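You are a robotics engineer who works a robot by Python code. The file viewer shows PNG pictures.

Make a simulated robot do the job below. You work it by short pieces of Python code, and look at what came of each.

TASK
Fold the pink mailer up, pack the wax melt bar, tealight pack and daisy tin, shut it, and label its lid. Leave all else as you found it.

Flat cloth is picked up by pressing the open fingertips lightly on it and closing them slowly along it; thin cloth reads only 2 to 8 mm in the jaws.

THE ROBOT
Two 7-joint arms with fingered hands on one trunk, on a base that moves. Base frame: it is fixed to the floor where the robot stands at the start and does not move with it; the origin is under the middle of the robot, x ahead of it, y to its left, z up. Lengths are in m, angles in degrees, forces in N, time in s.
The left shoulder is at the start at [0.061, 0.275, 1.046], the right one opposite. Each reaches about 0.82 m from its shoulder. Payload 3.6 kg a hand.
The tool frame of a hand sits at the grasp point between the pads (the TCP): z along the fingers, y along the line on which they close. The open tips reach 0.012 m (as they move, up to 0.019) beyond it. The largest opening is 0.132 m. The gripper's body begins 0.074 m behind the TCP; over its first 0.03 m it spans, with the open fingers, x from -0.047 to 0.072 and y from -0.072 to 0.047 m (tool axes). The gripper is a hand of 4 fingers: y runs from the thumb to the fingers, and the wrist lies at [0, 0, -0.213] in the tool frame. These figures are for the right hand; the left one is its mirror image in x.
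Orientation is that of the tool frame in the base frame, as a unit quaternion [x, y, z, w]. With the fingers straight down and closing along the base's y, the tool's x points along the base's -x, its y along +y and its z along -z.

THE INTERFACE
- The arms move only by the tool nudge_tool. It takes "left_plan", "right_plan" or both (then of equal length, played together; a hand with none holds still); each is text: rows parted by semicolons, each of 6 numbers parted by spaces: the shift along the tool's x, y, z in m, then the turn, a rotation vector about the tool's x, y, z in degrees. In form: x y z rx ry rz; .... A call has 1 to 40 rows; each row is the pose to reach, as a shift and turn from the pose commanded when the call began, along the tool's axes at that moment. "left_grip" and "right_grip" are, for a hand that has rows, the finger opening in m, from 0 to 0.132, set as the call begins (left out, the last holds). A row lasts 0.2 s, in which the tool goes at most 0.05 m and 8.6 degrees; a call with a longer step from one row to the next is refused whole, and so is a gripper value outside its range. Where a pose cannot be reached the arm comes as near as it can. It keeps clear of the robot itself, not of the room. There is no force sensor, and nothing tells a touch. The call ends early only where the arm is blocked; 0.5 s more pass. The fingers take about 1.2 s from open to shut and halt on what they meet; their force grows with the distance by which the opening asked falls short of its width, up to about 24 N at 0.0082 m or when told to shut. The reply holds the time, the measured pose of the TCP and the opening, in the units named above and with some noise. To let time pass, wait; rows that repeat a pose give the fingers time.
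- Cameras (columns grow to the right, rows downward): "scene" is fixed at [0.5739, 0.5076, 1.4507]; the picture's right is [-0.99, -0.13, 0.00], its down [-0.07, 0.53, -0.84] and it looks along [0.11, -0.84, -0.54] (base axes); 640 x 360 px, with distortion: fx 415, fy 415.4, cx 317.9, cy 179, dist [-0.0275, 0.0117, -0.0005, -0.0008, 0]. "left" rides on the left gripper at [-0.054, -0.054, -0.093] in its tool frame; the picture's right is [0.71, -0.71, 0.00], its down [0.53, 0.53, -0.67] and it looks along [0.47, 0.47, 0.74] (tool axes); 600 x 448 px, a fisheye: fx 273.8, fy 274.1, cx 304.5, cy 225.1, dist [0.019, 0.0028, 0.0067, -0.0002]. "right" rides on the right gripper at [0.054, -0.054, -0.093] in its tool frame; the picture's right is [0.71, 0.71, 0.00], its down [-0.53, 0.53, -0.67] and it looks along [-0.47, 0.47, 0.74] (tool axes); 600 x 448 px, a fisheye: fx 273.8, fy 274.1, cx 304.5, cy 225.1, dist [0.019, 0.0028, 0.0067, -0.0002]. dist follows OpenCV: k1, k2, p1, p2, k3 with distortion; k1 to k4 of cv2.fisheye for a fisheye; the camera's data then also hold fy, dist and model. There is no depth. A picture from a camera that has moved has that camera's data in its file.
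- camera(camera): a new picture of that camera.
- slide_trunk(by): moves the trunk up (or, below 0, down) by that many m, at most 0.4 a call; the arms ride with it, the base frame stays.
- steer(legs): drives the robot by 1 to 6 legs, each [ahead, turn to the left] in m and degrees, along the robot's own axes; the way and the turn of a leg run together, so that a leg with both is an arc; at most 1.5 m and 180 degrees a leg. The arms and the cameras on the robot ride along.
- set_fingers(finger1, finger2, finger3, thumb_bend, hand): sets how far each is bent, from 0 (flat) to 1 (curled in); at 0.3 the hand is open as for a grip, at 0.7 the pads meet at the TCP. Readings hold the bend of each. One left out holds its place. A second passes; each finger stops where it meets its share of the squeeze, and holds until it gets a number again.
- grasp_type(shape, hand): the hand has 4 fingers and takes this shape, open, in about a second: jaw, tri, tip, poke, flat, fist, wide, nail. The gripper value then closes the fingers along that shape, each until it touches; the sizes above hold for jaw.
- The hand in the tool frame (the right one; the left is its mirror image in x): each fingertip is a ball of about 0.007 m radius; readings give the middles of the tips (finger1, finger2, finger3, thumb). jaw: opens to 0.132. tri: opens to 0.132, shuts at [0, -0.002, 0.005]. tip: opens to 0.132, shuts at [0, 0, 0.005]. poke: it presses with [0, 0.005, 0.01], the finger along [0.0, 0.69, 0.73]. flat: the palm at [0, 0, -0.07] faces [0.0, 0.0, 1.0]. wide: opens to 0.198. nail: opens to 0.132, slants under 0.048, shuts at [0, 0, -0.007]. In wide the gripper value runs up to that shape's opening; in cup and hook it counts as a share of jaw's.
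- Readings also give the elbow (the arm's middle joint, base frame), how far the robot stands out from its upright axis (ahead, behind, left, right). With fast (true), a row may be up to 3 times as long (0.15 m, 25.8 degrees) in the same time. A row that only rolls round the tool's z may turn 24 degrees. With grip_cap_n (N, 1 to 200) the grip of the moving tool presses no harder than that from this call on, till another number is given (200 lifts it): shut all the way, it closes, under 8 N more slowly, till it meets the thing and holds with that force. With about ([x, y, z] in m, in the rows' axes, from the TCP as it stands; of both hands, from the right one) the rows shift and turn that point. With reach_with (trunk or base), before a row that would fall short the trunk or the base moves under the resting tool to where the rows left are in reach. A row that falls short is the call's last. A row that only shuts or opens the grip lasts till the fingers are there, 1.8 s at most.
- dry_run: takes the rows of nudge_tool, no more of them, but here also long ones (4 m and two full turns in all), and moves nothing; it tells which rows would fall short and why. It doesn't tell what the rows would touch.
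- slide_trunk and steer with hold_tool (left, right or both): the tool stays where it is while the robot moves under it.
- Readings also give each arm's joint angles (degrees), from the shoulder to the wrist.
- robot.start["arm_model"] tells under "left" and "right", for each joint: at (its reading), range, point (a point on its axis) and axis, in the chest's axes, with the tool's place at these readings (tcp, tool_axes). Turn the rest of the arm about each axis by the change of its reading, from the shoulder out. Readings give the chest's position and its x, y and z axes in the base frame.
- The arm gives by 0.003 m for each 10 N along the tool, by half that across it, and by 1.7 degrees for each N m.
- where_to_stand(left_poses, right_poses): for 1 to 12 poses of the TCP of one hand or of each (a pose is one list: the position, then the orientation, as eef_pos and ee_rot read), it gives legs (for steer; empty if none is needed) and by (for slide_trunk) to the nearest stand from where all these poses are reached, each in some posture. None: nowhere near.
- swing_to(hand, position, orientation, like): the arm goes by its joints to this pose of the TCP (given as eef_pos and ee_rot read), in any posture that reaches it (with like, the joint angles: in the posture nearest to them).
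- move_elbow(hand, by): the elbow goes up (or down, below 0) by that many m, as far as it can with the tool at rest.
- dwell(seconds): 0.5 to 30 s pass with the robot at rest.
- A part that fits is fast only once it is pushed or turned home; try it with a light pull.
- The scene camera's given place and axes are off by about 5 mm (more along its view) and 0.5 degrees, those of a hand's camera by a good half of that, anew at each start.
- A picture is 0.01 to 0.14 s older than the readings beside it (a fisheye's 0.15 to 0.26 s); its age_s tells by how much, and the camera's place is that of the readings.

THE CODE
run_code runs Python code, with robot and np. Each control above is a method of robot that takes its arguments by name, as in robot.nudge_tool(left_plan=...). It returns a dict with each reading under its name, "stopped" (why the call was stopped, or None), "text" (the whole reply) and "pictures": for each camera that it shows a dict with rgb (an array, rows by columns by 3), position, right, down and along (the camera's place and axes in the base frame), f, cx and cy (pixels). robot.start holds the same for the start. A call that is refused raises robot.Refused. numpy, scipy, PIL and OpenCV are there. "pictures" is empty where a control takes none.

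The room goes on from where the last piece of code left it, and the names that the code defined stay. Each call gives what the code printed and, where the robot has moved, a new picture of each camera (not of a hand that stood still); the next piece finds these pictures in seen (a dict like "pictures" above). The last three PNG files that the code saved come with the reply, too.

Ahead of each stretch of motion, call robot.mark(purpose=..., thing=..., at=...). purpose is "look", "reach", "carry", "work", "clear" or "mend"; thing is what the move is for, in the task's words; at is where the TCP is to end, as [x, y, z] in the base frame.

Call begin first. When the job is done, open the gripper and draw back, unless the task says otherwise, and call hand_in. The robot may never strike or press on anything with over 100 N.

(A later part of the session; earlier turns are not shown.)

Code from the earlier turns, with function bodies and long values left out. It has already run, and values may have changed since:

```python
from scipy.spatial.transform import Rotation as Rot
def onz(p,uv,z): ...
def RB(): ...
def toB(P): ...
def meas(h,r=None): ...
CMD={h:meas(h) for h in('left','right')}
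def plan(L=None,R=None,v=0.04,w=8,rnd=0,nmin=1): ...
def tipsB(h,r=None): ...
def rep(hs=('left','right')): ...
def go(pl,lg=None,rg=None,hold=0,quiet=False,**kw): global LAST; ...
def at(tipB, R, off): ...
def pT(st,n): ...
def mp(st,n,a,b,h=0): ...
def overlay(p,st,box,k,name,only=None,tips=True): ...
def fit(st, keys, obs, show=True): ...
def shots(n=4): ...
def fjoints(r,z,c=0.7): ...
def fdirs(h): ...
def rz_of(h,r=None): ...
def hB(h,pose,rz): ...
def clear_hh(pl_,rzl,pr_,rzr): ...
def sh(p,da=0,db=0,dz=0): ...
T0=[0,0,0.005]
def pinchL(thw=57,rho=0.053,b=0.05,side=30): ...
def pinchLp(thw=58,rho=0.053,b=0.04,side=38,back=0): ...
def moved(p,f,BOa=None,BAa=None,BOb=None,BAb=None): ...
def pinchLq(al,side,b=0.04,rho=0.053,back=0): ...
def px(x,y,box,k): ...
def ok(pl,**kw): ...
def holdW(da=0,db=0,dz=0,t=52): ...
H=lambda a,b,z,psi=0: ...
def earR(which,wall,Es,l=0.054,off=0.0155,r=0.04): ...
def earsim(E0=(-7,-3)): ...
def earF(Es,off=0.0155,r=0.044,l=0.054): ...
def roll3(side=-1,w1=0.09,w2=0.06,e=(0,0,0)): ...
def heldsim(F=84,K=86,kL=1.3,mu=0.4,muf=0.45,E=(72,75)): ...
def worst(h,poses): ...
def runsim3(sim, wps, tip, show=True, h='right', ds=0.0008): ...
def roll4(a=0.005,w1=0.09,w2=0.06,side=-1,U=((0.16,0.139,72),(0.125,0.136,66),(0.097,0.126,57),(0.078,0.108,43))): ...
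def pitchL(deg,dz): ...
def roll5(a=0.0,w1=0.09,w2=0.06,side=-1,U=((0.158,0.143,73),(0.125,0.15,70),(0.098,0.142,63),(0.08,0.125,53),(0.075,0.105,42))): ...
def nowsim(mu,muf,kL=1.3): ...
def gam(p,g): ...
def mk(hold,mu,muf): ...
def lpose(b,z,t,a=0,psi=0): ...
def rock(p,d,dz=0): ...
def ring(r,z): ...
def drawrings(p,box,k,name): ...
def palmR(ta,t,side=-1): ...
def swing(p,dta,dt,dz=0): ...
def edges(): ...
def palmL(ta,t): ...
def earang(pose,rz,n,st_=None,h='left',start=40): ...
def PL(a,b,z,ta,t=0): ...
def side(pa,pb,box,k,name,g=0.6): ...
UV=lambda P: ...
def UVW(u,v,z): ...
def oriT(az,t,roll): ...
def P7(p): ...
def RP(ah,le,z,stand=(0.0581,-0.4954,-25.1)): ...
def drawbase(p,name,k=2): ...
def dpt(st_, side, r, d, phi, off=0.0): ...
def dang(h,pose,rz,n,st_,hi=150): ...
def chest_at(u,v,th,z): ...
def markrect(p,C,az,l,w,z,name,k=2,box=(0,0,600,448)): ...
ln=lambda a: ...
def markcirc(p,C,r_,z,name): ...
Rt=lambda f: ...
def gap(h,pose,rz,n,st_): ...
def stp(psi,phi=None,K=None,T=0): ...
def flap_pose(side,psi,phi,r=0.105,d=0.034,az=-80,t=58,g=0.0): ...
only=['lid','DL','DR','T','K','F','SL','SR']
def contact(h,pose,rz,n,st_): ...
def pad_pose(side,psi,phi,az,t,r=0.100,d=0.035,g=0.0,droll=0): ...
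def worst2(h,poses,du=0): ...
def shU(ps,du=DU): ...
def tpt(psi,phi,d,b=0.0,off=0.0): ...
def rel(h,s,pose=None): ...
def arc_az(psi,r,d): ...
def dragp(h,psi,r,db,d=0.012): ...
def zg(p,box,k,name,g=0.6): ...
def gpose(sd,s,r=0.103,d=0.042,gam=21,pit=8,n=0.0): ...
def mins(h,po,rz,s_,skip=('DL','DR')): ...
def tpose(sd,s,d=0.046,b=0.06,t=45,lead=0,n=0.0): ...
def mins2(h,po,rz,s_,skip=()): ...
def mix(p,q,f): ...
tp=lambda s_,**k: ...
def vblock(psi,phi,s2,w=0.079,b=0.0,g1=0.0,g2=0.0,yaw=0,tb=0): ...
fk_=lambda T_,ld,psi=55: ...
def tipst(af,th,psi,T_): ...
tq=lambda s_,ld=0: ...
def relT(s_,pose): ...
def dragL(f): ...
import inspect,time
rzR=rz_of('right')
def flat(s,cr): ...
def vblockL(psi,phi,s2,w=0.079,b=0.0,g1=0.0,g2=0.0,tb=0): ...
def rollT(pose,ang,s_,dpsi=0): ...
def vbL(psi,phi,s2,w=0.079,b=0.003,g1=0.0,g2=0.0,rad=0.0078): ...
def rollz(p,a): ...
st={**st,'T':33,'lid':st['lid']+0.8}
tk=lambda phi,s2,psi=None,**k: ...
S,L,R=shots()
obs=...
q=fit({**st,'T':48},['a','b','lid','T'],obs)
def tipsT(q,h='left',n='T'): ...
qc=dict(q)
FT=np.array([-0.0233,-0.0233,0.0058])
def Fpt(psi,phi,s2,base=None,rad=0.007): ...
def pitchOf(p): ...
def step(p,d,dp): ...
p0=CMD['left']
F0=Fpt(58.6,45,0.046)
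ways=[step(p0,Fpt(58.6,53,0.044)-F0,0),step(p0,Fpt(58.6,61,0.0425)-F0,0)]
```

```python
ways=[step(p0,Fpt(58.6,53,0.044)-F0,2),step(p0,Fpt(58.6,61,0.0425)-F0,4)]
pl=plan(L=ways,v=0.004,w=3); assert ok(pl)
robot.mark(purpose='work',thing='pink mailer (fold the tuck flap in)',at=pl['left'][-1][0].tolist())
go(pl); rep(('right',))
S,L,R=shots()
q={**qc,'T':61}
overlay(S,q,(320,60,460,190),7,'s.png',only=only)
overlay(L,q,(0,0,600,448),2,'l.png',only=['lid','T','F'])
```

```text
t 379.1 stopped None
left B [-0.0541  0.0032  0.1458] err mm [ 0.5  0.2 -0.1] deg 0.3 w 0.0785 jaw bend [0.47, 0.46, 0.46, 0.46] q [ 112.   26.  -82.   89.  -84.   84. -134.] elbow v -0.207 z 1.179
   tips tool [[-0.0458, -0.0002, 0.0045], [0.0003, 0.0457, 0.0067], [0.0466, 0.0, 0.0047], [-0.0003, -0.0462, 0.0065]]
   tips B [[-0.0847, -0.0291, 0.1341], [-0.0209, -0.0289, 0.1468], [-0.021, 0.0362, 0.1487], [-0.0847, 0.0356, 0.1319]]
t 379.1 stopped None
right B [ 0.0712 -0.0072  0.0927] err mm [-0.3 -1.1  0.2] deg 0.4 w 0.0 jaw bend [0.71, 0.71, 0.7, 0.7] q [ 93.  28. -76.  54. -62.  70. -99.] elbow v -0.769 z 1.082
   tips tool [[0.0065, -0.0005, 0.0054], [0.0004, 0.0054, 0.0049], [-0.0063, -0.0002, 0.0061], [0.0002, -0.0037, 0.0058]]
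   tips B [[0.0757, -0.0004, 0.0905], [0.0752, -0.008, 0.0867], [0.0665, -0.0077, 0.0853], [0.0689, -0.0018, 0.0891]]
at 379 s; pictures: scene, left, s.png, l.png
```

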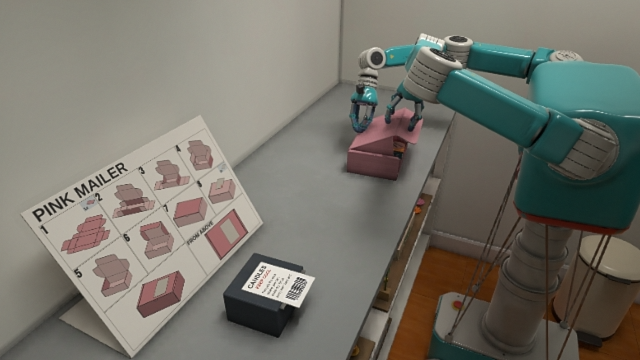

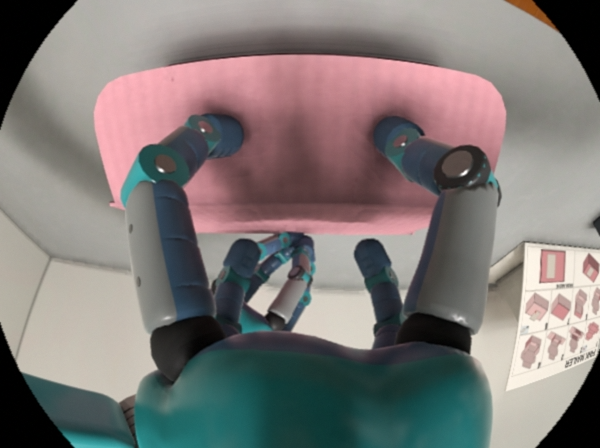

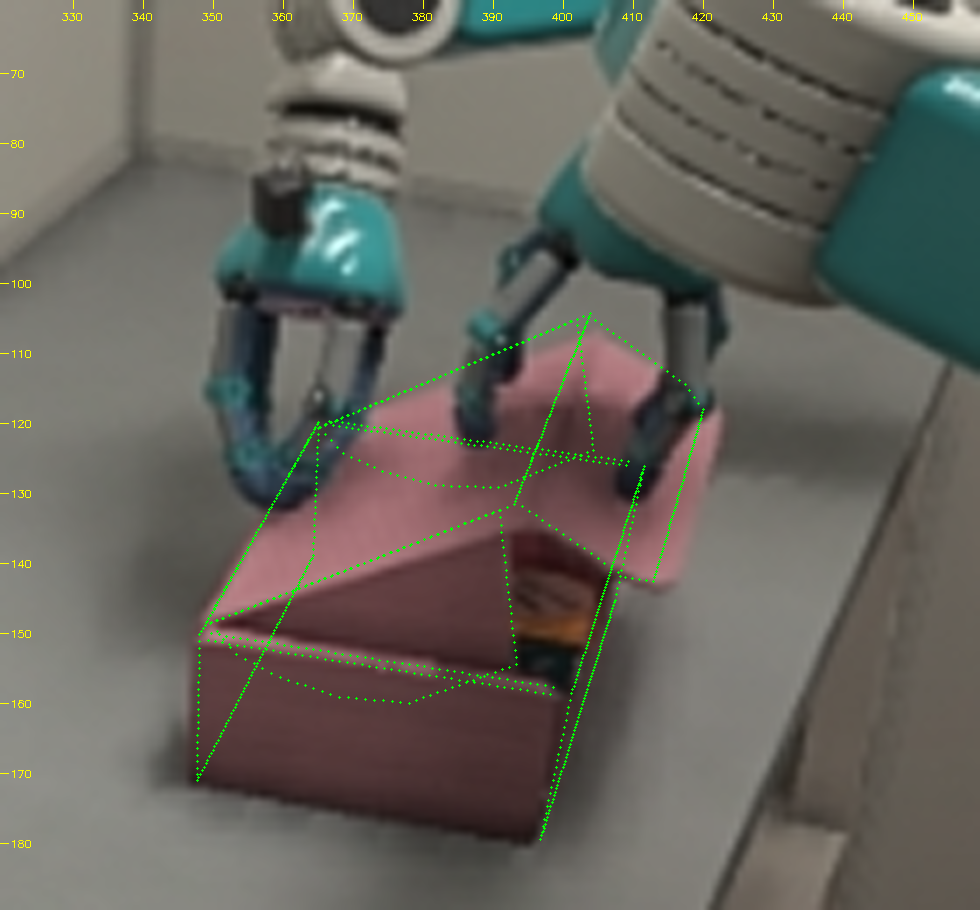

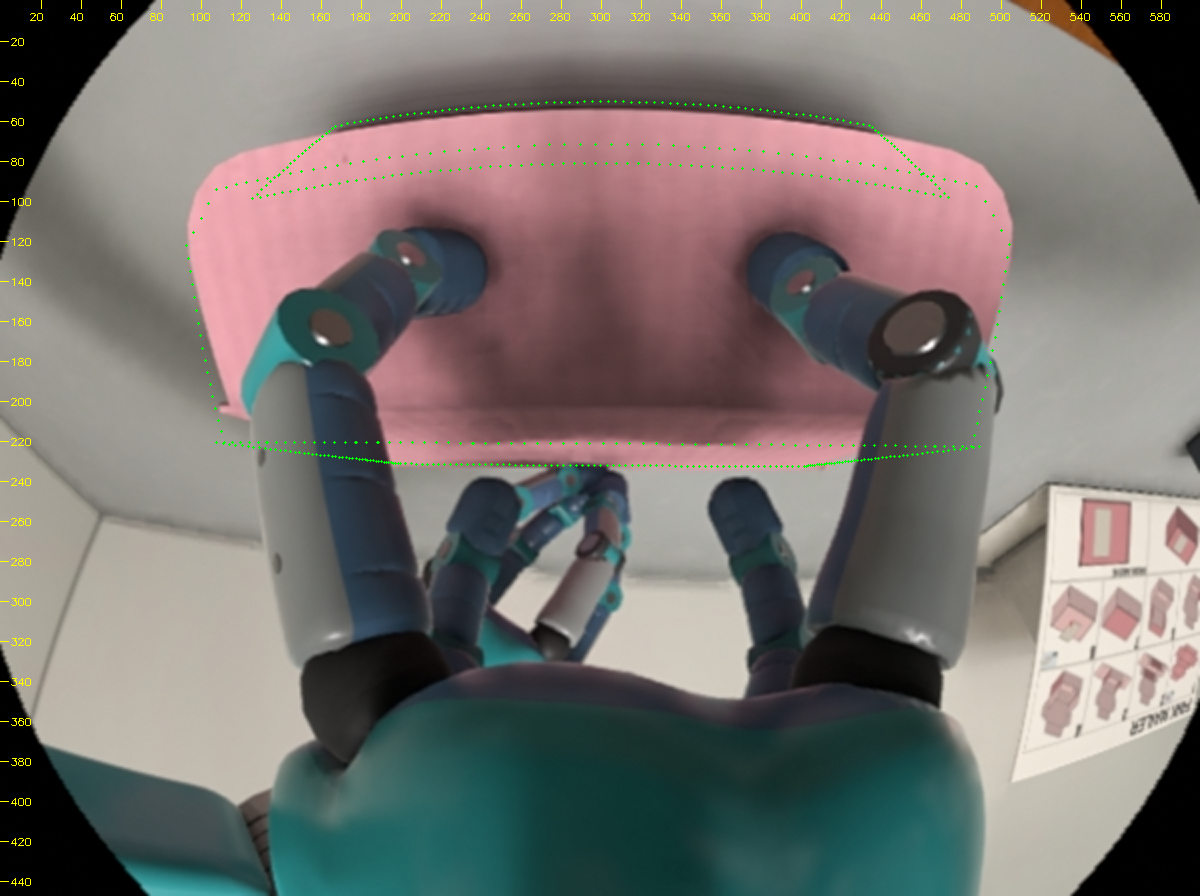

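```python
obs=[(L,'lid',(0.2895,-0.1),(0.2895,0.1),(300,204.5)),(L,'lid',0.2895,-0.104,(109,202)),(L,'T',(0.355,-0.088),(0.355,0.088),(300,54)),(L,'T',(0.355,-0.088),(0.355,0.088),(430,65.5)),(L,'T',(0.355,-0.088),(0.355,0.088),(170,65)),
(L,'F',(-0.0742,-0.1),(-0.0742,0.1),(300,51)),(S,'lid',0.2895,0.104,(395,135.2)),(S,'lid',0.2895,-0.104,(404.7,106.8)),(S,'T',0.352,0.095,(415.5,143.5)),(S,'OL',0.0755,0.1163,(346.5,171.3)),(S,'OL',-0.0755,0.1163,(396.4,180.2))]
q=fit({**qc,'T':48},['a','b','lid','T'],obs); print('psi',q['lid']-1.5)
print(tipsT(q)); print(tipsT(q,n='lid')); print(gap('right',meas('right'),rzR,'lid',q))
overlay(S,q,(360,95,430,185),11,'s.png',only=only)
```

```text
{'a': 0.0004, 'b': -0.003, 'lid': 63.9, 'T': 48.1} res [2.2 3.  0.2 0.8 0.2 0.5 1.3 0.  1.  0.2 0.4]
psi 62.38867553903594
[[0.0331, -0.0262, -0.0067], [-0.0311, -0.0259, 0.0037], [-0.0317, 0.0391, 0.0019], [0.0339, 0.0385, -0.0047]]
[[0.0271, -0.0262, 0.0202], [-0.0235, -0.0259, -0.0207], [-0.0225, 0.0391, -0.0223], [0.0261, 0.0385, 0.0221]]
(np.float64(-0.0035658892802097886), 'f3d', array([ 0.15988878, -0.00488328, -0.00668411]))
at 379 s; pictures: s.png
```

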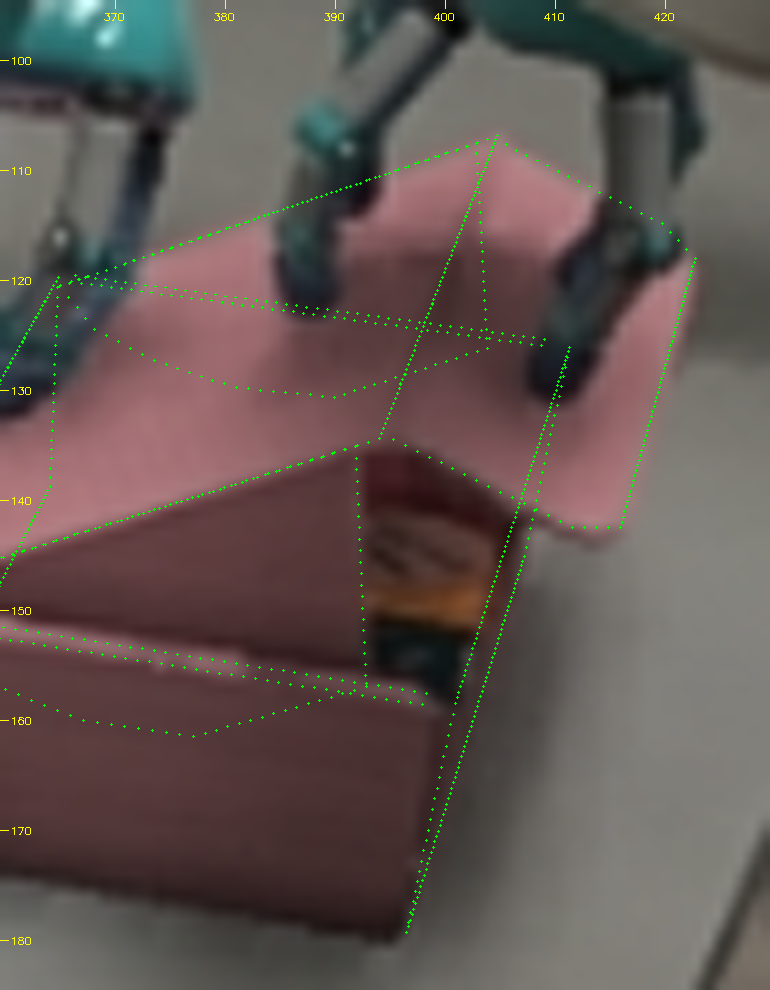

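```python
qc=dict(q)
print('tin top seen at',[toB(onz(S,(398,145),0.801+z))[0].round(3).tolist() for z in(0.02,0.037)],'tin side foot',[toB(onz(S,(398,150.5),0.801+z))[0].round(3).tolist() for z in(0.002,0.02)])
HG=mp(qc,'lid',0.1453,0)[[0,2]]; WT=mp(qc,'F',-0.1453,0)[[0,2]]; WB=mp(qc,'F',-0.0742,0)[[0,2]]; print(HG,WT,WB)
LL,LT=0.1442,0.0655
def geo(psi,phi,x=0):
    H=HG+[x,0]; p,t=np.radians([psi,psi+phi]); C=H+LL*np.array([-np.sin(p),np.cos(p)]); return H,C,C+LT*np.array([-np.sin(t),np.cos(t)])
def prof(h,pose,rz):
    A,ra,na=hB(h,pose,rz); m=abs(A[:,1])<0.11; return A[m][:,[0,2]],ra[m]-0.0003,na[m]
def densep(h,pose,rz):
    # finger polylines, finely sampled, in the a-z plane
    out=[];rr=[]
    for i,(r,z) in enumerate(rz):
        J=fjoints(r,z); d=fdirs(h)[i]
        for k,(u,v) in enumerate(zip(J,J[1:])):
            for t in np.linspace(0,1,25):
                w=u+(v-u)*t; out.append(d*w[0]+[0,0,w[1]]); rr.append([0.0087,0.0078,0.0072][k] if k else 0.0087)
    A=toB(pose[0]+np.array(out)@pose[1].T); return A[:,[0,2]],np.array(rr)
def cross2(a,b): return a[0]*b[1]-a[1]*b[0]
def sim2(Ls,Rs,rzl,rzr,s0,mu=0.25,muR=0.25,k=0.0067,Mf=0.12,nsub=150,restT=33,psimax=62.4,verbose=True):
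    psi,phi,x=s0; rl=0.54*(psimax-7.5); rT=restT; ft={}; out=[]
    PL_=[densep('left',p,z) for p,z in zip(Ls,rzl)]; PR_=[densep('right',p,rzr) for p in Rs]
    for i in range(len(Ls)-1):
        for j in range(nsub):
            f=min(1,(j+1)/(0.8*nsub)); H,C,E=geo(psi,phi,x); Mp=Mt=Fx=Fz=0; info={}
            for nm,PP,m_,K in(('L',PL_,mu,3000),('R',PR_,muR,2500)):
                A=PP[i][0]+(PP[i+1][0]-PP[i][0])*f; ra=PP[i][1]; dA=(PP[i+1][0]-PP[i][0])/(0.8*nsub)*(j+1<=0.8*nsub)
                for pn,(U,V) in(('lid',(H,C)),('T',(C,E))):
                    d=V-U; t=np.clip((A-U)@d/(d@d),0,1); Pc=U+t[:,None]*d; D=np.linalg.norm(A-Pc,axis=1); g=D-ra-0.00075; n_=g.argmin(); key=nm+pn
                    if g[n_]<0:
                        n=(Pc[n_]-A[n_])/D[n_]; tt=np.array([-n[1],n[0]]); N=-K*g[n_]
                        old=ft.get(key); mv=0
                        if old is not None:
                            Uo,Vo,fo=old; mv=(dA[n_]-(Pc[n_]-(Uo+t[n_]*(Vo-Uo))))@tt
                        fs=np.clip((old[2] if old is not None else 0)+K*mv,-m_*N,m_*N); ft[key]=(U,V,fs); F=N*n+fs*tt
                        Mp+=cross2(Pc[n_]-H,F); Mt+=cross2(Pc[n_]-C,F) if pn=='T' else 0; Fx+=F[0]; Fz+=F[1]; info[key]=(round(N,1),round(float(t[n_]),2),round(np.degrees(np.arctan2(-F[1],F[0]))))
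                    else: ft.pop(key,None)
            # the flap's tip on the inside of the front wall
            w0,w1=WB+[x,0],WT+[x,0]; wd=(w1-w0)/np.linalg.norm(w1-w0); wn=np.array([wd[1],-wd[0]]); gw=(E-w0)@wn-0.0015
            if -0.003<gw<0 and E[1]<w1[1]:
                F=-3000*gw*(wn+0.3*wd*0); Mp+=cross2(E-H,F); Mt+=cross2(E-C,F); info['wall']=round(-3000*gw,1)
            rT=max(rT,0.54*(phi-9)); rl=max(rl,0.54*(psi-7.5))
            Mt-=k*(phi-rT); Mp-=k*(psi-rl)
            Mp=np.sign(Mp)*max(0,abs(Mp)-Mf); Fx_=np.sign(Fx)*max(0,abs(Fx)-0.5*(2-Fz))
            psi+=np.degrees(Mp/600); phi+=np.degrees(Mt/60); x+=Fx_/20000
        out.append((psi,phi,x))
        if verbose: print(i,'psi %.1f phi %.1f x %.1f'%(psi,phi,x*1000),'tip',geo(psi,phi,x)[2].round(4),info)
    return out
# check against what has just happened
rzo=rz_of('left'); hist=[sh(tk(33,.052,g1=0.004),-0.002,0,0.002),sh(tk(43,.050,g1=0.004),-0.002),sh(p0,-0.002),sh(ways[0],-0.001),ways[1]]
for mu,Mf in((0.25,0.12),(0.5,0.05),(0.8,0.0)):
    print(mu,Mf); sim2(hist,[sh(CMD['right'],0,0,0.002)]*5,[rzo]*5,rzR,(56.3,33,0),mu=mu,Mf=Mf+0.03,psimax=57,nsub=500)
```

```text
tin top seen at [[-0.048, -0.071, 0.02], [-0.051, -0.038, 0.037]] tin side foot [[-0.05, -0.067, 0.002], [-0.054, -0.033, 0.02]]
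[0.07647955 0.0725244 ] [-0.07902635  0.07235506] [-0.07378163  0.00144877]
0.25 0.12
0 psi 56.3 phi 43.8 x 0.0 tip [-0.108  0.141] {'LT': (np.float64(1.4), 0.8, 68), 'Rlid': (np.float64(2.8), 0.11, 124)}
1 psi 56.5 phi 52.4 x 0.0 tip [-0.1057  0.1309] {'LT': (np.float64(2.6), 0.75, 57), 'Rlid': (np.float64(2.7), 0.11, 124)}
2 psi 57.6 phi 57.2 x 0.0 tip [-0.1047  0.1225] {'LT': (np.float64(3.6), 0.69, 51), 'Rlid': (np.float64(2.0), 0.11, 122)}
3 psi 59.2 phi 60.9 x 0.0 tip [-0.1041  0.1134] {'LT': (np.float64(4.6), 0.6, 46), 'Rlid': (np.float64(0.8), 0.11, 121)}
0.5 0.05
0 psi 56.2 phi 44.0 x 0.0 tip [-0.1079  0.141 ] {'LT': (np.float64(1.4), 0.8, 54), 'Rlid': (np.float64(2.9), 0.11, 124)}
1 psi 56.4 phi 52.7 x 0.0 tip [-0.1055  0.131 ] {'LT': (np.float64(2.7), 0.76, 44), 'Rlid': (np.float64(2.8), 0.11, 124)}
2 psi 56.6 phi 59.5 x 0.0 tip [-0.1028  0.1229] {'LT': (np.float64(3.8), 0.71, 37), 'Rlid': (np.float64(2.6), 0.11, 123)}
3 psi 56.7 phi 67.1 x 0.1 tip [-0.0984  0.1154] {'LT': (np.float64(5.1), 0.69, 30), 'Rlid': (np.float64(2.7), 0.11, 127)}
0.8 0.0
0 psi 56.1 phi 44.4 x 0.0 tip [-0.1076  0.141 ] {'LT': (np.float64(1.5), 0.8, 43), 'Rlid': (np.float64(3.0), 0.11, 124)}
1 psi 56.1 phi 53.5 x 0.0 tip [-0.1049  0.1311] {'LT': (np.float64(2.7), 0.77, 32), 'Rlid': (np.float64(3.0), 0.11, 124)}
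2 psi 56.2 phi 60.7 x 0.0 tip [-0.1017  0.1232] {'Llid': (np.float64(0.9), 0.88, 85), 'LT': (np.float64(3.9), 0.73, 24), 'Rlid': (np.float64(2.9), 0.11, 124)}
3 psi 56.4 phi 67.6 x 0.4 tip [-0.0975  0.1159] {'Llid': (np.float64(1.7), 0.85, 85), 'LT': (np.float64(5.0), 0.7, 17), 'Rlid': (np.float64(3.3), 0.11, 137)}
at 379 s; pictures: none, as the robot has not moved
```

```python
src=inspect.getsource(sim2).replace('verbose=True):','verbose=True,kl=None):').replace('Mp-=k*(psi-rl)','Mp-=(kl or k)*(psi-rl)'); exec(src)
for mu,Mf,kl in((0.25,0.08,0.004),(0.5,0.05,0.003),(0.8,0.03,0.002),(0.1,0.12,0.0067)):
    o=sim2(hist,[sh(CMD['right'],0,0,0.002)]*5,[rzo]*5,rzR,(56.3,33,0),mu=mu,Mf=Mf,kl=kl,psimax=57,nsub=400,verbose=False); print(mu,Mf,kl,np.round(o,1)[[1,3],:2].tolist())
rzB=[(0.0062,0.0052)]*4
def bp(a,z,pit,b=0.0):
    p=np.radians(pit); zz=np.array([np.sin(p),0,-np.cos(p)]); c=np.array([-np.cos(p),0,-np.sin(p)]); e=np.cross(zz,c)
    return at((a,b,z),RB()@np.stack([(e-c)/2**.5,(-c-e)/2**.5,zz],1),T0)
A,ra=densep('left',bp(0,0,0),rzB)
zs_=np.arange(-0.005,0.09,0.005)
edge=[max([a_+np.sqrt(r*r-(z-z_)**2) for (a_,z),r in zip(A,ra) if abs(z-z_)<r] or [np.nan]) for z_ in zs_]
print(np.c_[zs_,edge,np.degrees(np.arctan(np.gradient(edge,zs_)))].round(4))
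for ps in(56,59,62): print(ps,[geo(ps,ph)[2].round(4).tolist() for ph in(33,45,60,75,90,102)],geo(ps,0)[1].round(4))
```

```text
0.25 0.08 0.004 [[58.9, 45.6], [63.9, 46.1]]
0.5 0.05 0.003 [[59.2, 44.5], [63.7, 46.0]]
0.8 0.03 0.002 [[59.4, 44.0], [63.2, 47.5]]
0.1 0.12 0.0067 [[57.4, 49.8], [62.2, 52.3]]
[[-5.00000e-03  9.80000e-03  3.14988e+01]
 [ 0.00000e+00  1.28000e-02  3.07453e+01]
 [ 5.00000e-03  1.57000e-02  3.20737e+01]
 [ 1.00000e-02  1.91000e-02  2.99826e+01]
 [ 1.50000e-02  2.15000e-02  2.22762e+01]
 [ 2.00000e-02  2.32000e-02  1.89061e+01]
 [ 2.50000e-02  2.49000e-02  1.89793e+01]
 [ 3.00000e-02  2.66000e-02  1.88711e+01]
 [ 3.50000e-02  2.83000e-02  2.29818e+01]
 [ 4.00000e-02  3.09000e-02  1.65575e+01]
 [ 4.50000e-02  3.13000e-02  4.99720e+00]
 [ 5.00000e-02  3.17000e-02  4.78260e+00]
 [ 5.50000e-02  3.21000e-02  4.84050e+00]
 [ 6.00000e-02  3.26000e-02  5.06990e+00]
 [ 6.50000e-02  3.30000e-02  4.68550e+00]
 [ 7.00000e-02  3.34000e-02  4.91190e+00]
 [ 7.50000e-02  3.39000e-02  5.02990e+00]
 [ 8.00000e-02  3.43000e-02  4.75640e+00]
 [ 8.50000e-02  3.47000e-02  4.81380e+00]]
56 [[-0.1086, 0.1543], [-0.1074, 0.1407], [-0.1019, 0.1244], [-0.0925, 0.1102], [-0.0797, 0.0989], [-0.0676, 0.0924]] [-0.0431  0.1532]
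59 [[-0.1126, 0.1445], [-0.1107, 0.1309], [-0.1044, 0.115], [-0.0942, 0.1013], [-0.0809, 0.0906], [-0.0684, 0.0849]] [-0.0471  0.1468]
62 [[-0.1161, 0.1345], [-0.1135, 0.1211], [-0.1064, 0.1055], [-0.0955, 0.0923], [-0.0816, 0.0824], [-0.0689, 0.0773]] [-0.0508  0.1402]
at 379 s; pictures: none, as the robot has not moved
```

```python
PATH=[(-0.138,0.138,0),(-0.131,0.135,0),(-0.126,0.125,4),(-0.117,0.111,10),(-0.105,0.099,16),(-0.093,0.094,20),(-0.080,0.102,20),(-0.069,0.113,20)]
VAR=[(0.25,0.08,0.0045,0.0067),(0.5,0.05,0.0035,0.0067),(0.9,0.03,0.002,0.0067),(0.1,0.12,0.006,0.0067),(0.25,0.14,0.007,0.011)]
def trial(PATH,psi0,da=0,dz=0,var=VAR,Rs=None,nsub=250):
    Ls=[bp(a+da,z+dz,p) for a,z,p in PATH]
    for mu,Mf,kl,k in var:
        o=sim2(Ls,Rs or [sh(CMD['right'],0,0,0.002)]*len(Ls),[rzB]*len(Ls),rzR,(psi0,33,0),mu=mu,Mf=Mf,kl=kl,k=k,nsub=nsub,verbose=False)
        print(mu,Mf,kl,' '.join('(%.0f,%.0f,%.0f)'%(a,b,c*1000) for a,b,c in o))
t0=time.time()
trial(PATH,58); print(); trial(PATH,61); print(time.time()-t0)
```

```text
0.25 0.08 0.0045 (57,35,0) (56,47,0) (55,62,0) (54,76,0) (52,88,0) (47,97,0) (44,104,0)
0.5 0.05 0.0035 (57,35,0) (56,47,0) (55,62,0) (54,76,0) (52,88,0) (47,97,0) (41,103,-0)
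0.9 0.03 0.002 (57,35,0) (56,47,0) (55,61,0) (54,76,1) (53,87,1) (47,97,1) (41,104,-0)
0.1 0.12 0.006 (57,35,0) (56,47,0) (54,62,0) (53,76,0) (51,87,0) (46,97,0) (44,104,0)
0.25 0.14 0.007 (57,35,0) (56,46,0) (55,59,1) (54,73,2) (52,85,2) (46,95,2) (42,101,2)

0.25 0.08 0.0045 (60,33,0) (59,44,1) (58,59,2) (57,73,2) (55,86,2) (50,96,2) (48,104,2)
0.5 0.05 0.0035 (60,33,0) (59,44,1) (58,59,2) (57,74,2) (55,86,2) (49,96,2) (44,102,2)
0.9 0.03 0.002 (60,33,0) (60,43,1) (59,57,2) (58,73,3) (56,85,3) (50,95,3) (44,102,3)
0.1 0.12 0.006 (60,33,0) (59,44,1) (59,58,2) (59,73,3) (57,85,3) (58,93,3) (58,97,3)
0.25 0.14 0.007 (59,34,0) (59,43,1) (58,56,3) (58,70,4) (55,82,4) (50,93,4) (44,99,4)
12.440654277801514
at 379 s; pictures: none, as the robot has not moved
```

```python
R0=sh(CMD['right'],0,0,0.002)
A,ra=densep('right',R0,rzR); H,C,E=geo(62.4,48); nl=np.array([np.cos(np.radians(62.4)),np.sin(np.radians(62.4))]); i=((A-H)@nl-ra).argmin(); print('ball',A[i],ra[i],(A[i]-H)@nl-ra[i]-0.00075)
ball=A[i].copy()
def Rat(psi,r,pre=0.0):
    p=np.radians(psi); c=HG+r*np.array([-np.sin(p),np.cos(p)])+(0.008-pre)*np.array([np.cos(p),np.sin(p)]); d=c-ball; return sh(R0,d[0],0,d[1])
PATH=[(-0.138,0.138,0),(-0.131,0.135,0),(-0.126,0.124,2),(-0.118,0.109,4),(-0.107,0.096,6),(-0.094,0.088,9),(-0.080,0.086,13),(-0.080,0.086,16),(-0.080,0.086,20),(-0.083,0.087,22)]
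for nm,Rs in(('stay',[R0]*7+[Rat(59,0.03),Rat(64,0.04,0.002),Rat(69,0.045,0.002)]),('r25',[Rat(57.5,0.025)]*7+[Rat(59,0.035,0.001),Rat(64,0.042,0.002),Rat(69,0.045,0.002)])):
    for ps in(57.5,61):
        print(nm,ps); trial(PATH,ps,Rs=Rs)
```

```text
ball [0.06702798 0.08701999] 0.0072 0.0005171592243388169
stay 57.5
0.25 0.08 0.0045 (57,35,0) (55,48,0) (55,64,0) (54,78,0) (53,92,0) (51,103,0) (51,102,0) (54,106,-5) (60,104,-7)
0.5 0.05 0.0035 (57,35,0) (55,48,0) (55,64,0) (54,78,0) (53,92,0) (51,103,0) (51,102,0) (52,107,-7) (52,109,-13)
0.9 0.03 0.002 (57,35,0) (56,48,0) (55,63,0) (55,78,1) (54,91,1) (52,103,1) (52,102,1) (52,107,-7) (53,93,7)
0.1 0.12 0.006 (57,35,0) (55,48,0) (55,64,0) (54,78,0) (54,92,0) (51,103,0) (51,102,0) (56,103,-3) (64,96,-3)
0.25 0.14 0.007 (57,35,0) (56,47,0) (55,61,1) (55,75,2) (54,89,2) (51,100,2) (51,99,2) (50,58,54) (49,50,47)
stay 61
0.25 0.08 0.0045 (60,33,0) (59,45,1) (59,60,2) (59,74,2) (58,87,3) (58,99,3) (58,99,3) (62,96,3) (68,93,0)
0.5 0.05 0.0035 (60,33,0) (59,45,1) (59,59,2) (58,74,2) (57,88,2) (55,100,2) (55,100,2) (57,101,-1) (63,98,-3)
0.9 0.03 0.002 (60,33,0) (60,44,1) (59,58,2) (59,73,3) (58,87,3) (56,99,3) (56,99,3) (56,101,-1) (66,64,41)
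0.1 0.12 0.006 (60,33,0) (59,45,1) (59,59,1) (59,74,2) (59,87,2) (59,98,3) (59,98,3) (64,95,3) (67,93,0)
0.25 0.14 0.007 (59,34,0) (59,44,1) (59,58,3) (59,72,4) (58,84,5) (58,96,5) (58,96,5) (61,94,5) (70,81,5)
r25 57.5
0.25 0.08 0.0045 (56,35,0) (55,47,1) (55,63,1) (54,78,1) (53,91,1) (51,102,1) (51,103,-0) (54,106,-6) (60,103,-7)
0.5 0.05 0.0035 (56,35,0) (55,47,1) (55,63,1) (54,78,1) (53,91,1) (51,102,1) (51,102,-0) (49,109,-9) (51,77,35)
0.9 0.03 0.002 (57,35,0) (56,47,1) (55,62,1) (55,77,2) (53,90,2) (51,102,2) (51,102,0) (50,109,-9) (49,78,45)
0.1 0.12 0.006 (56,35,0) (55,47,1) (55,63,1) (54,78,1) (53,91,1) (52,103,1) (55,101,1) (61,99,1) (67,93,0)
0.25 0.14 0.007 (56,35,0) (56,46,1) (56,59,3) (55,74,4) (54,87,4) (51,99,4) (52,82,20) (49,51,51) (50,48,48)
r25 61
0.25 0.08 0.0045 (60,33,0) (60,43,2) (60,57,4) (60,71,5) (60,84,6) (60,96,6) (60,96,6) (66,90,6) (71,80,6)
0.5 0.05 0.0035 (60,33,0) (60,43,2) (60,57,4) (59,71,5) (58,85,6) (56,97,6) (57,96,6) (63,93,5) (70,82,5)
0.9 0.03 0.002 (60,33,0) (60,42,3) (61,55,5) (60,68,7) (59,83,7) (57,96,7) (57,95,7) (61,73,31) (78,52,85)
0.1 0.12 0.006 (60,33,0) (59,43,2) (59,57,4) (59,72,4) (59,85,5) (59,96,5) (60,96,5) (65,93,5) (67,93,1)
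0.25 0.14 0.007 (59,34,0) (59,43,2) (59,56,4) (59,69,6) (59,81,8) (59,93,8) (59,93,8) (66,86,8) (72,74,8)
at 379 s; pictures: none, as the robot has not moved
```

```python
p1=step(CMD['left'],[-0.008,0,0.028],-7)
pl=plan(L=[p1],v=0.02); assert ok(pl)
robot.mark(purpose='reach',thing='pink mailer (edge of the tuck flap)',at=bp(-0.142,0.15,0,b=-0.004)[0].tolist())
go(pl,quiet=True)
pl=plan(L=[bp(-0.09,0.18,3,b=-0.002),bp(-0.135,0.178,0,b=-0.004),bp(-0.142,0.15,0,b=-0.004)],v=0.022,rnd=1); assert ok(pl)
go(pl,lg=0.0); rep(('right',))
S,L,R=shots()
q={**qc,'T':33,'lid':60}
overlay(S,q,(320,60,460,190),7,'s.png',only=only)
overlay(L,q,(0,0,600,448),2,'l.png',only=['lid','T','F'])
overlay(R,q,(0,0,600,448),2,'r.png',only=['lid','T','K'])
```

```text
t 381.6 stopped None
left B [-0.1445 -0.003   0.1552] err mm [-2.5  1.   0.2] deg 0.3 w 0.0316 jaw bend [0.59, 0.59, 0.59, 0.62] q [ 112.   26.  -77.   94.  -71.   86. -128.] elbow v -0.210 z 1.182
   tips tool [[-0.0249, 0.0004, 0.0055], [0.0005, 0.0231, 0.0062], [0.0252, -0.0001, 0.0053], [-0.0005, -0.0212, 0.0058]]
   tips B [[-0.1618, -0.0209, 0.1498], [-0.1278, -0.019, 0.149], [-0.1268, 0.0149, 0.1498], [-0.1599, 0.0116, 0.1494]]
t 381.6 stopped None
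right B [ 0.0728 -0.0051  0.0928] err mm [1.3 1.  0.3] deg 0.3 w 0.0 jaw bend [0.71, 0.71, 0.7, 0.7] q [ 93.  28. -76.  54. -62.  70. -99.] elbow v -0.769 z 1.084
   tips tool [[0.0065, -0.0005, 0.0054], [0.0004, 0.0054, 0.0049], [-0.0063, -0.0002, 0.0061], [0.0002, -0.0037, 0.0058]]
   tips B [[0.0773, 0.0017, 0.0906], [0.0768, -0.0058, 0.0868], [0.0681, -0.0056, 0.0854], [0.0705, 0.0003, 0.0892]]
at 382 s; pictures: scene, left, s.png, l.png, r.png
```

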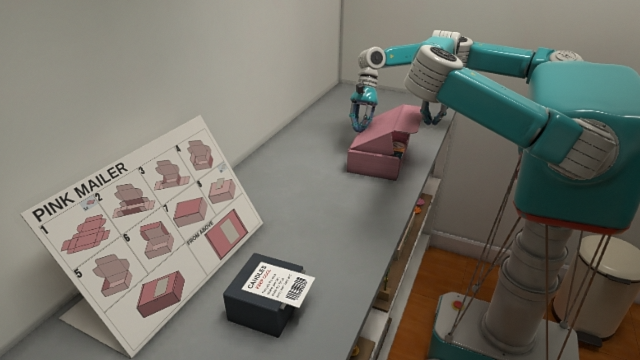

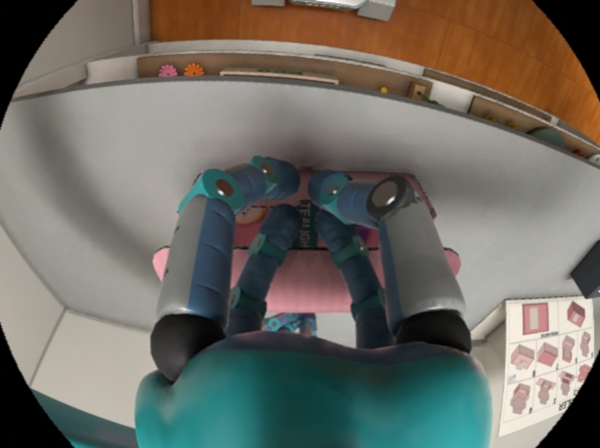

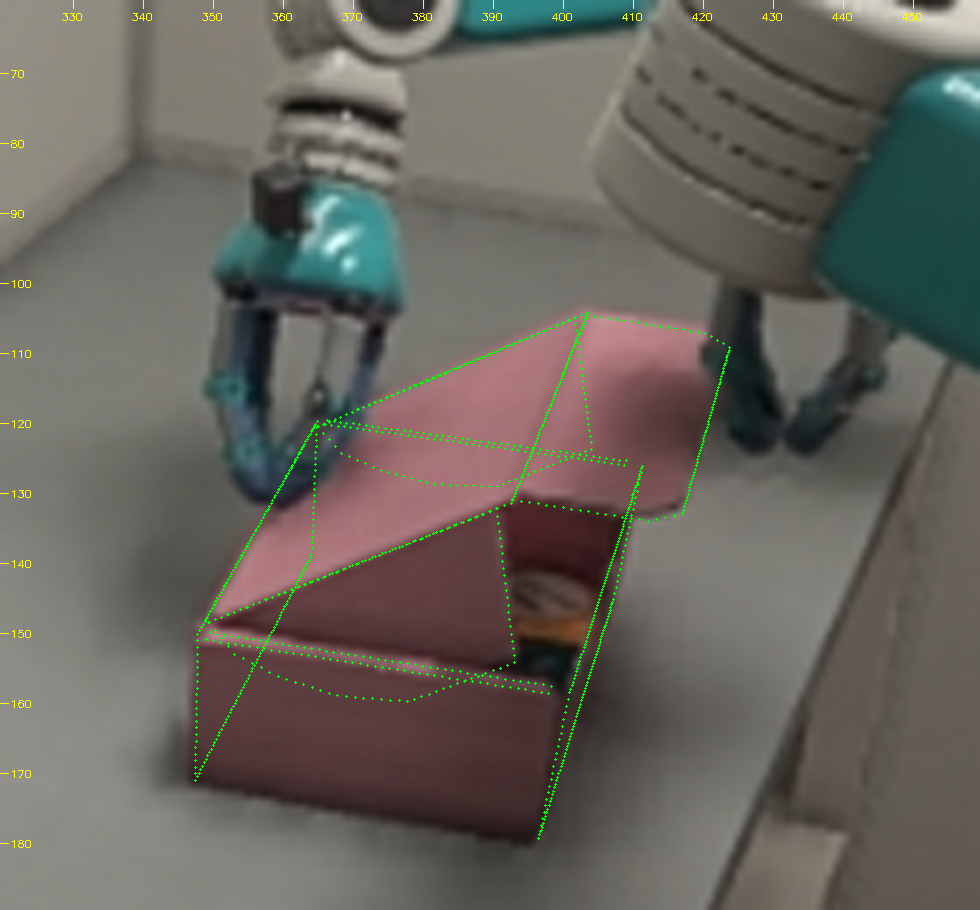

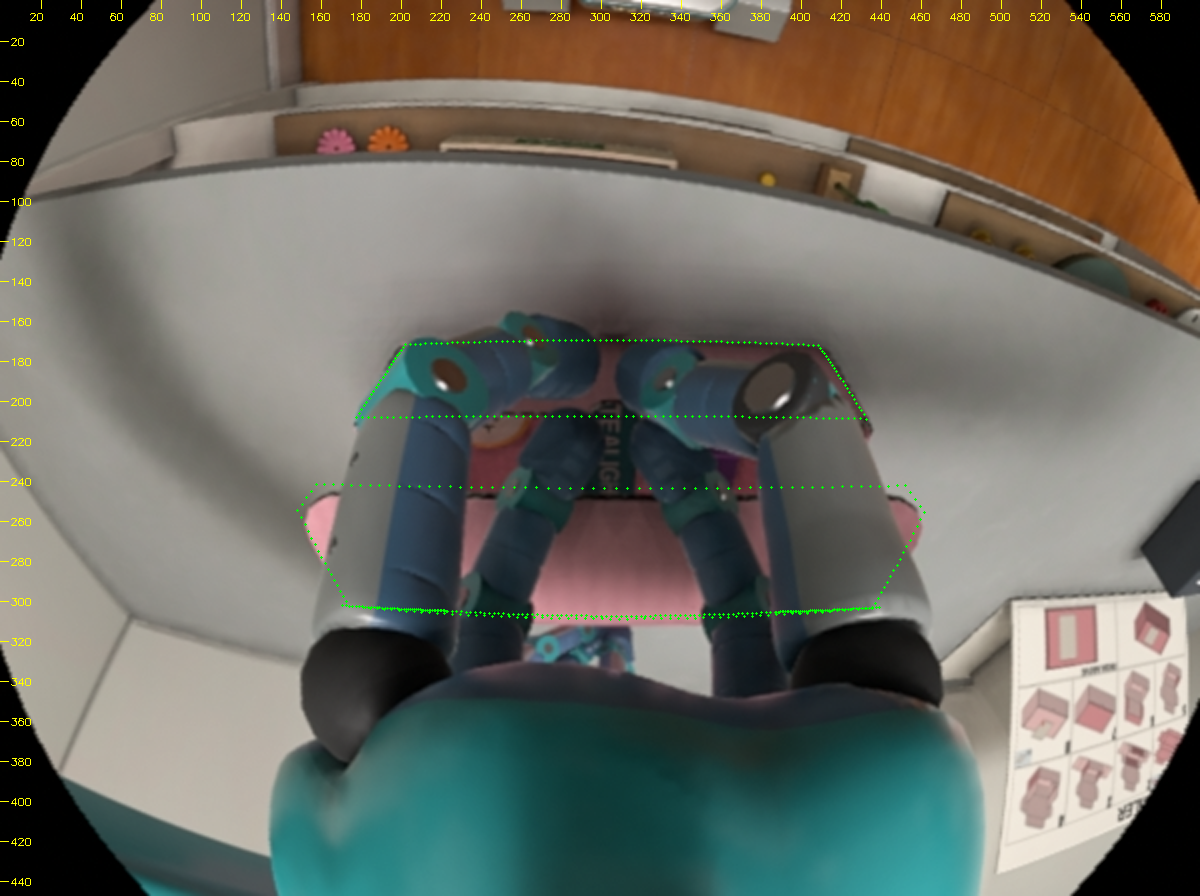

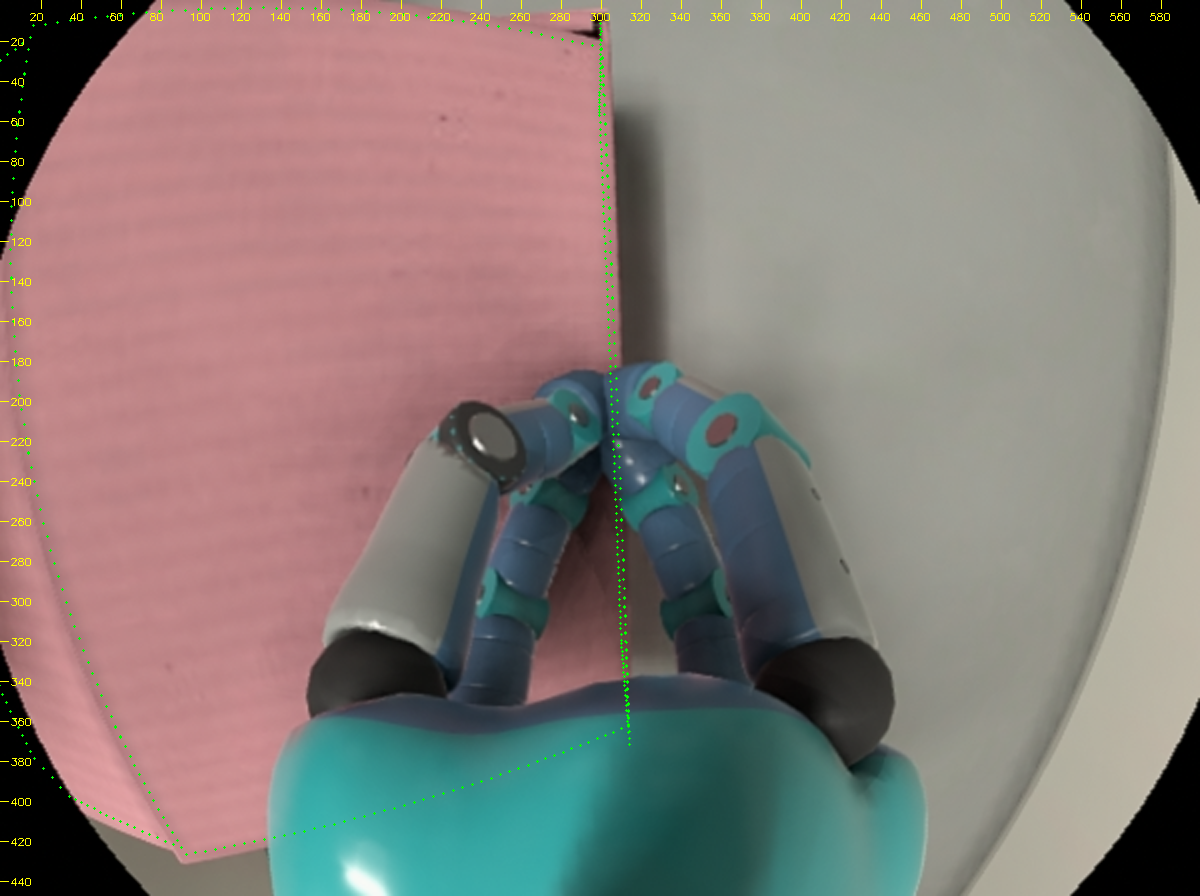

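```python
PATH=[(-0.138,0.138,0),(-0.131,0.135,0),(-0.126,0.124,2),(-0.118,0.109,4),(-0.107,0.097,6),(-0.094,0.090,9),(-0.081,0.088,13)]
full=plan(L=[bp(*p,b=-0.005) for p in PATH],v=0.008,w=4); assert ok(full)
pl=plan(L=[bp(*p,b=-0.005) for p in PATH[:5]],v=0.007,w=4); assert ok(pl); print(len(pl['left']))
robot.mark(purpose='work',thing='pink mailer (fold the tuck flap in)',at=pl['left'][-1][0].tolist())
go(pl); rep(('right',))
S,L,R=shots()
q={**qc,'T':76,'lid':57}
overlay(S,q,(320,60,460,190),7,'s.png',only=only)
overlay(L,q,(0,0,600,448),2,'l.png',only=['lid','T','F'])
overlay(R,q,(0,0,600,448),2,'r.png',only=['lid','T','K'])
```

```text
10
t 384.9 stopped None
left B [-0.1094 -0.0056  0.1011] err mm [-1.8 -0.6 -0.9] deg 0.4 w 0.0001 jaw bend [0.7, 0.71, 0.7, 0.7] q [ 108.   24.  -83.   94.  -81.   81. -128.] elbow v -0.218 z 1.154
   tips tool [[-0.006, 0.0002, 0.0055], [-0.0001, 0.0047, 0.0058], [0.0057, -0.0003, 0.0062], [-0.0001, -0.0026, 0.0053]]
   tips B [[-0.1128, -0.01, 0.0952], [-0.1055, -0.0089, 0.0957], [-0.1049, -0.0013, 0.0953], [-0.1107, -0.0038, 0.0956]]
t 384.9 stopped None
right B [ 0.0733 -0.0067  0.095 ] err mm [ 1.8 -0.6  2.5] deg 0.2 w 0.0 jaw bend [0.71, 0.71, 0.7, 0.7] q [ 94.  28. -76.  53. -62.  70. -99.] elbow v -0.770 z 1.082
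   tips tool [[0.0065, -0.0005, 0.0054], [0.0004, 0.0054, 0.0049], [-0.0049, -0.0005, 0.0058], [0.0002, -0.0037, 0.0058]]
   tips B [[0.0778, 0.0001, 0.0928], [0.0774, -0.0075, 0.089], [0.0695, -0.0064, 0.0884], [0.071, -0.0013, 0.0914]]
at 385 s; pictures: scene, left, s.png, l.png, r.png
```

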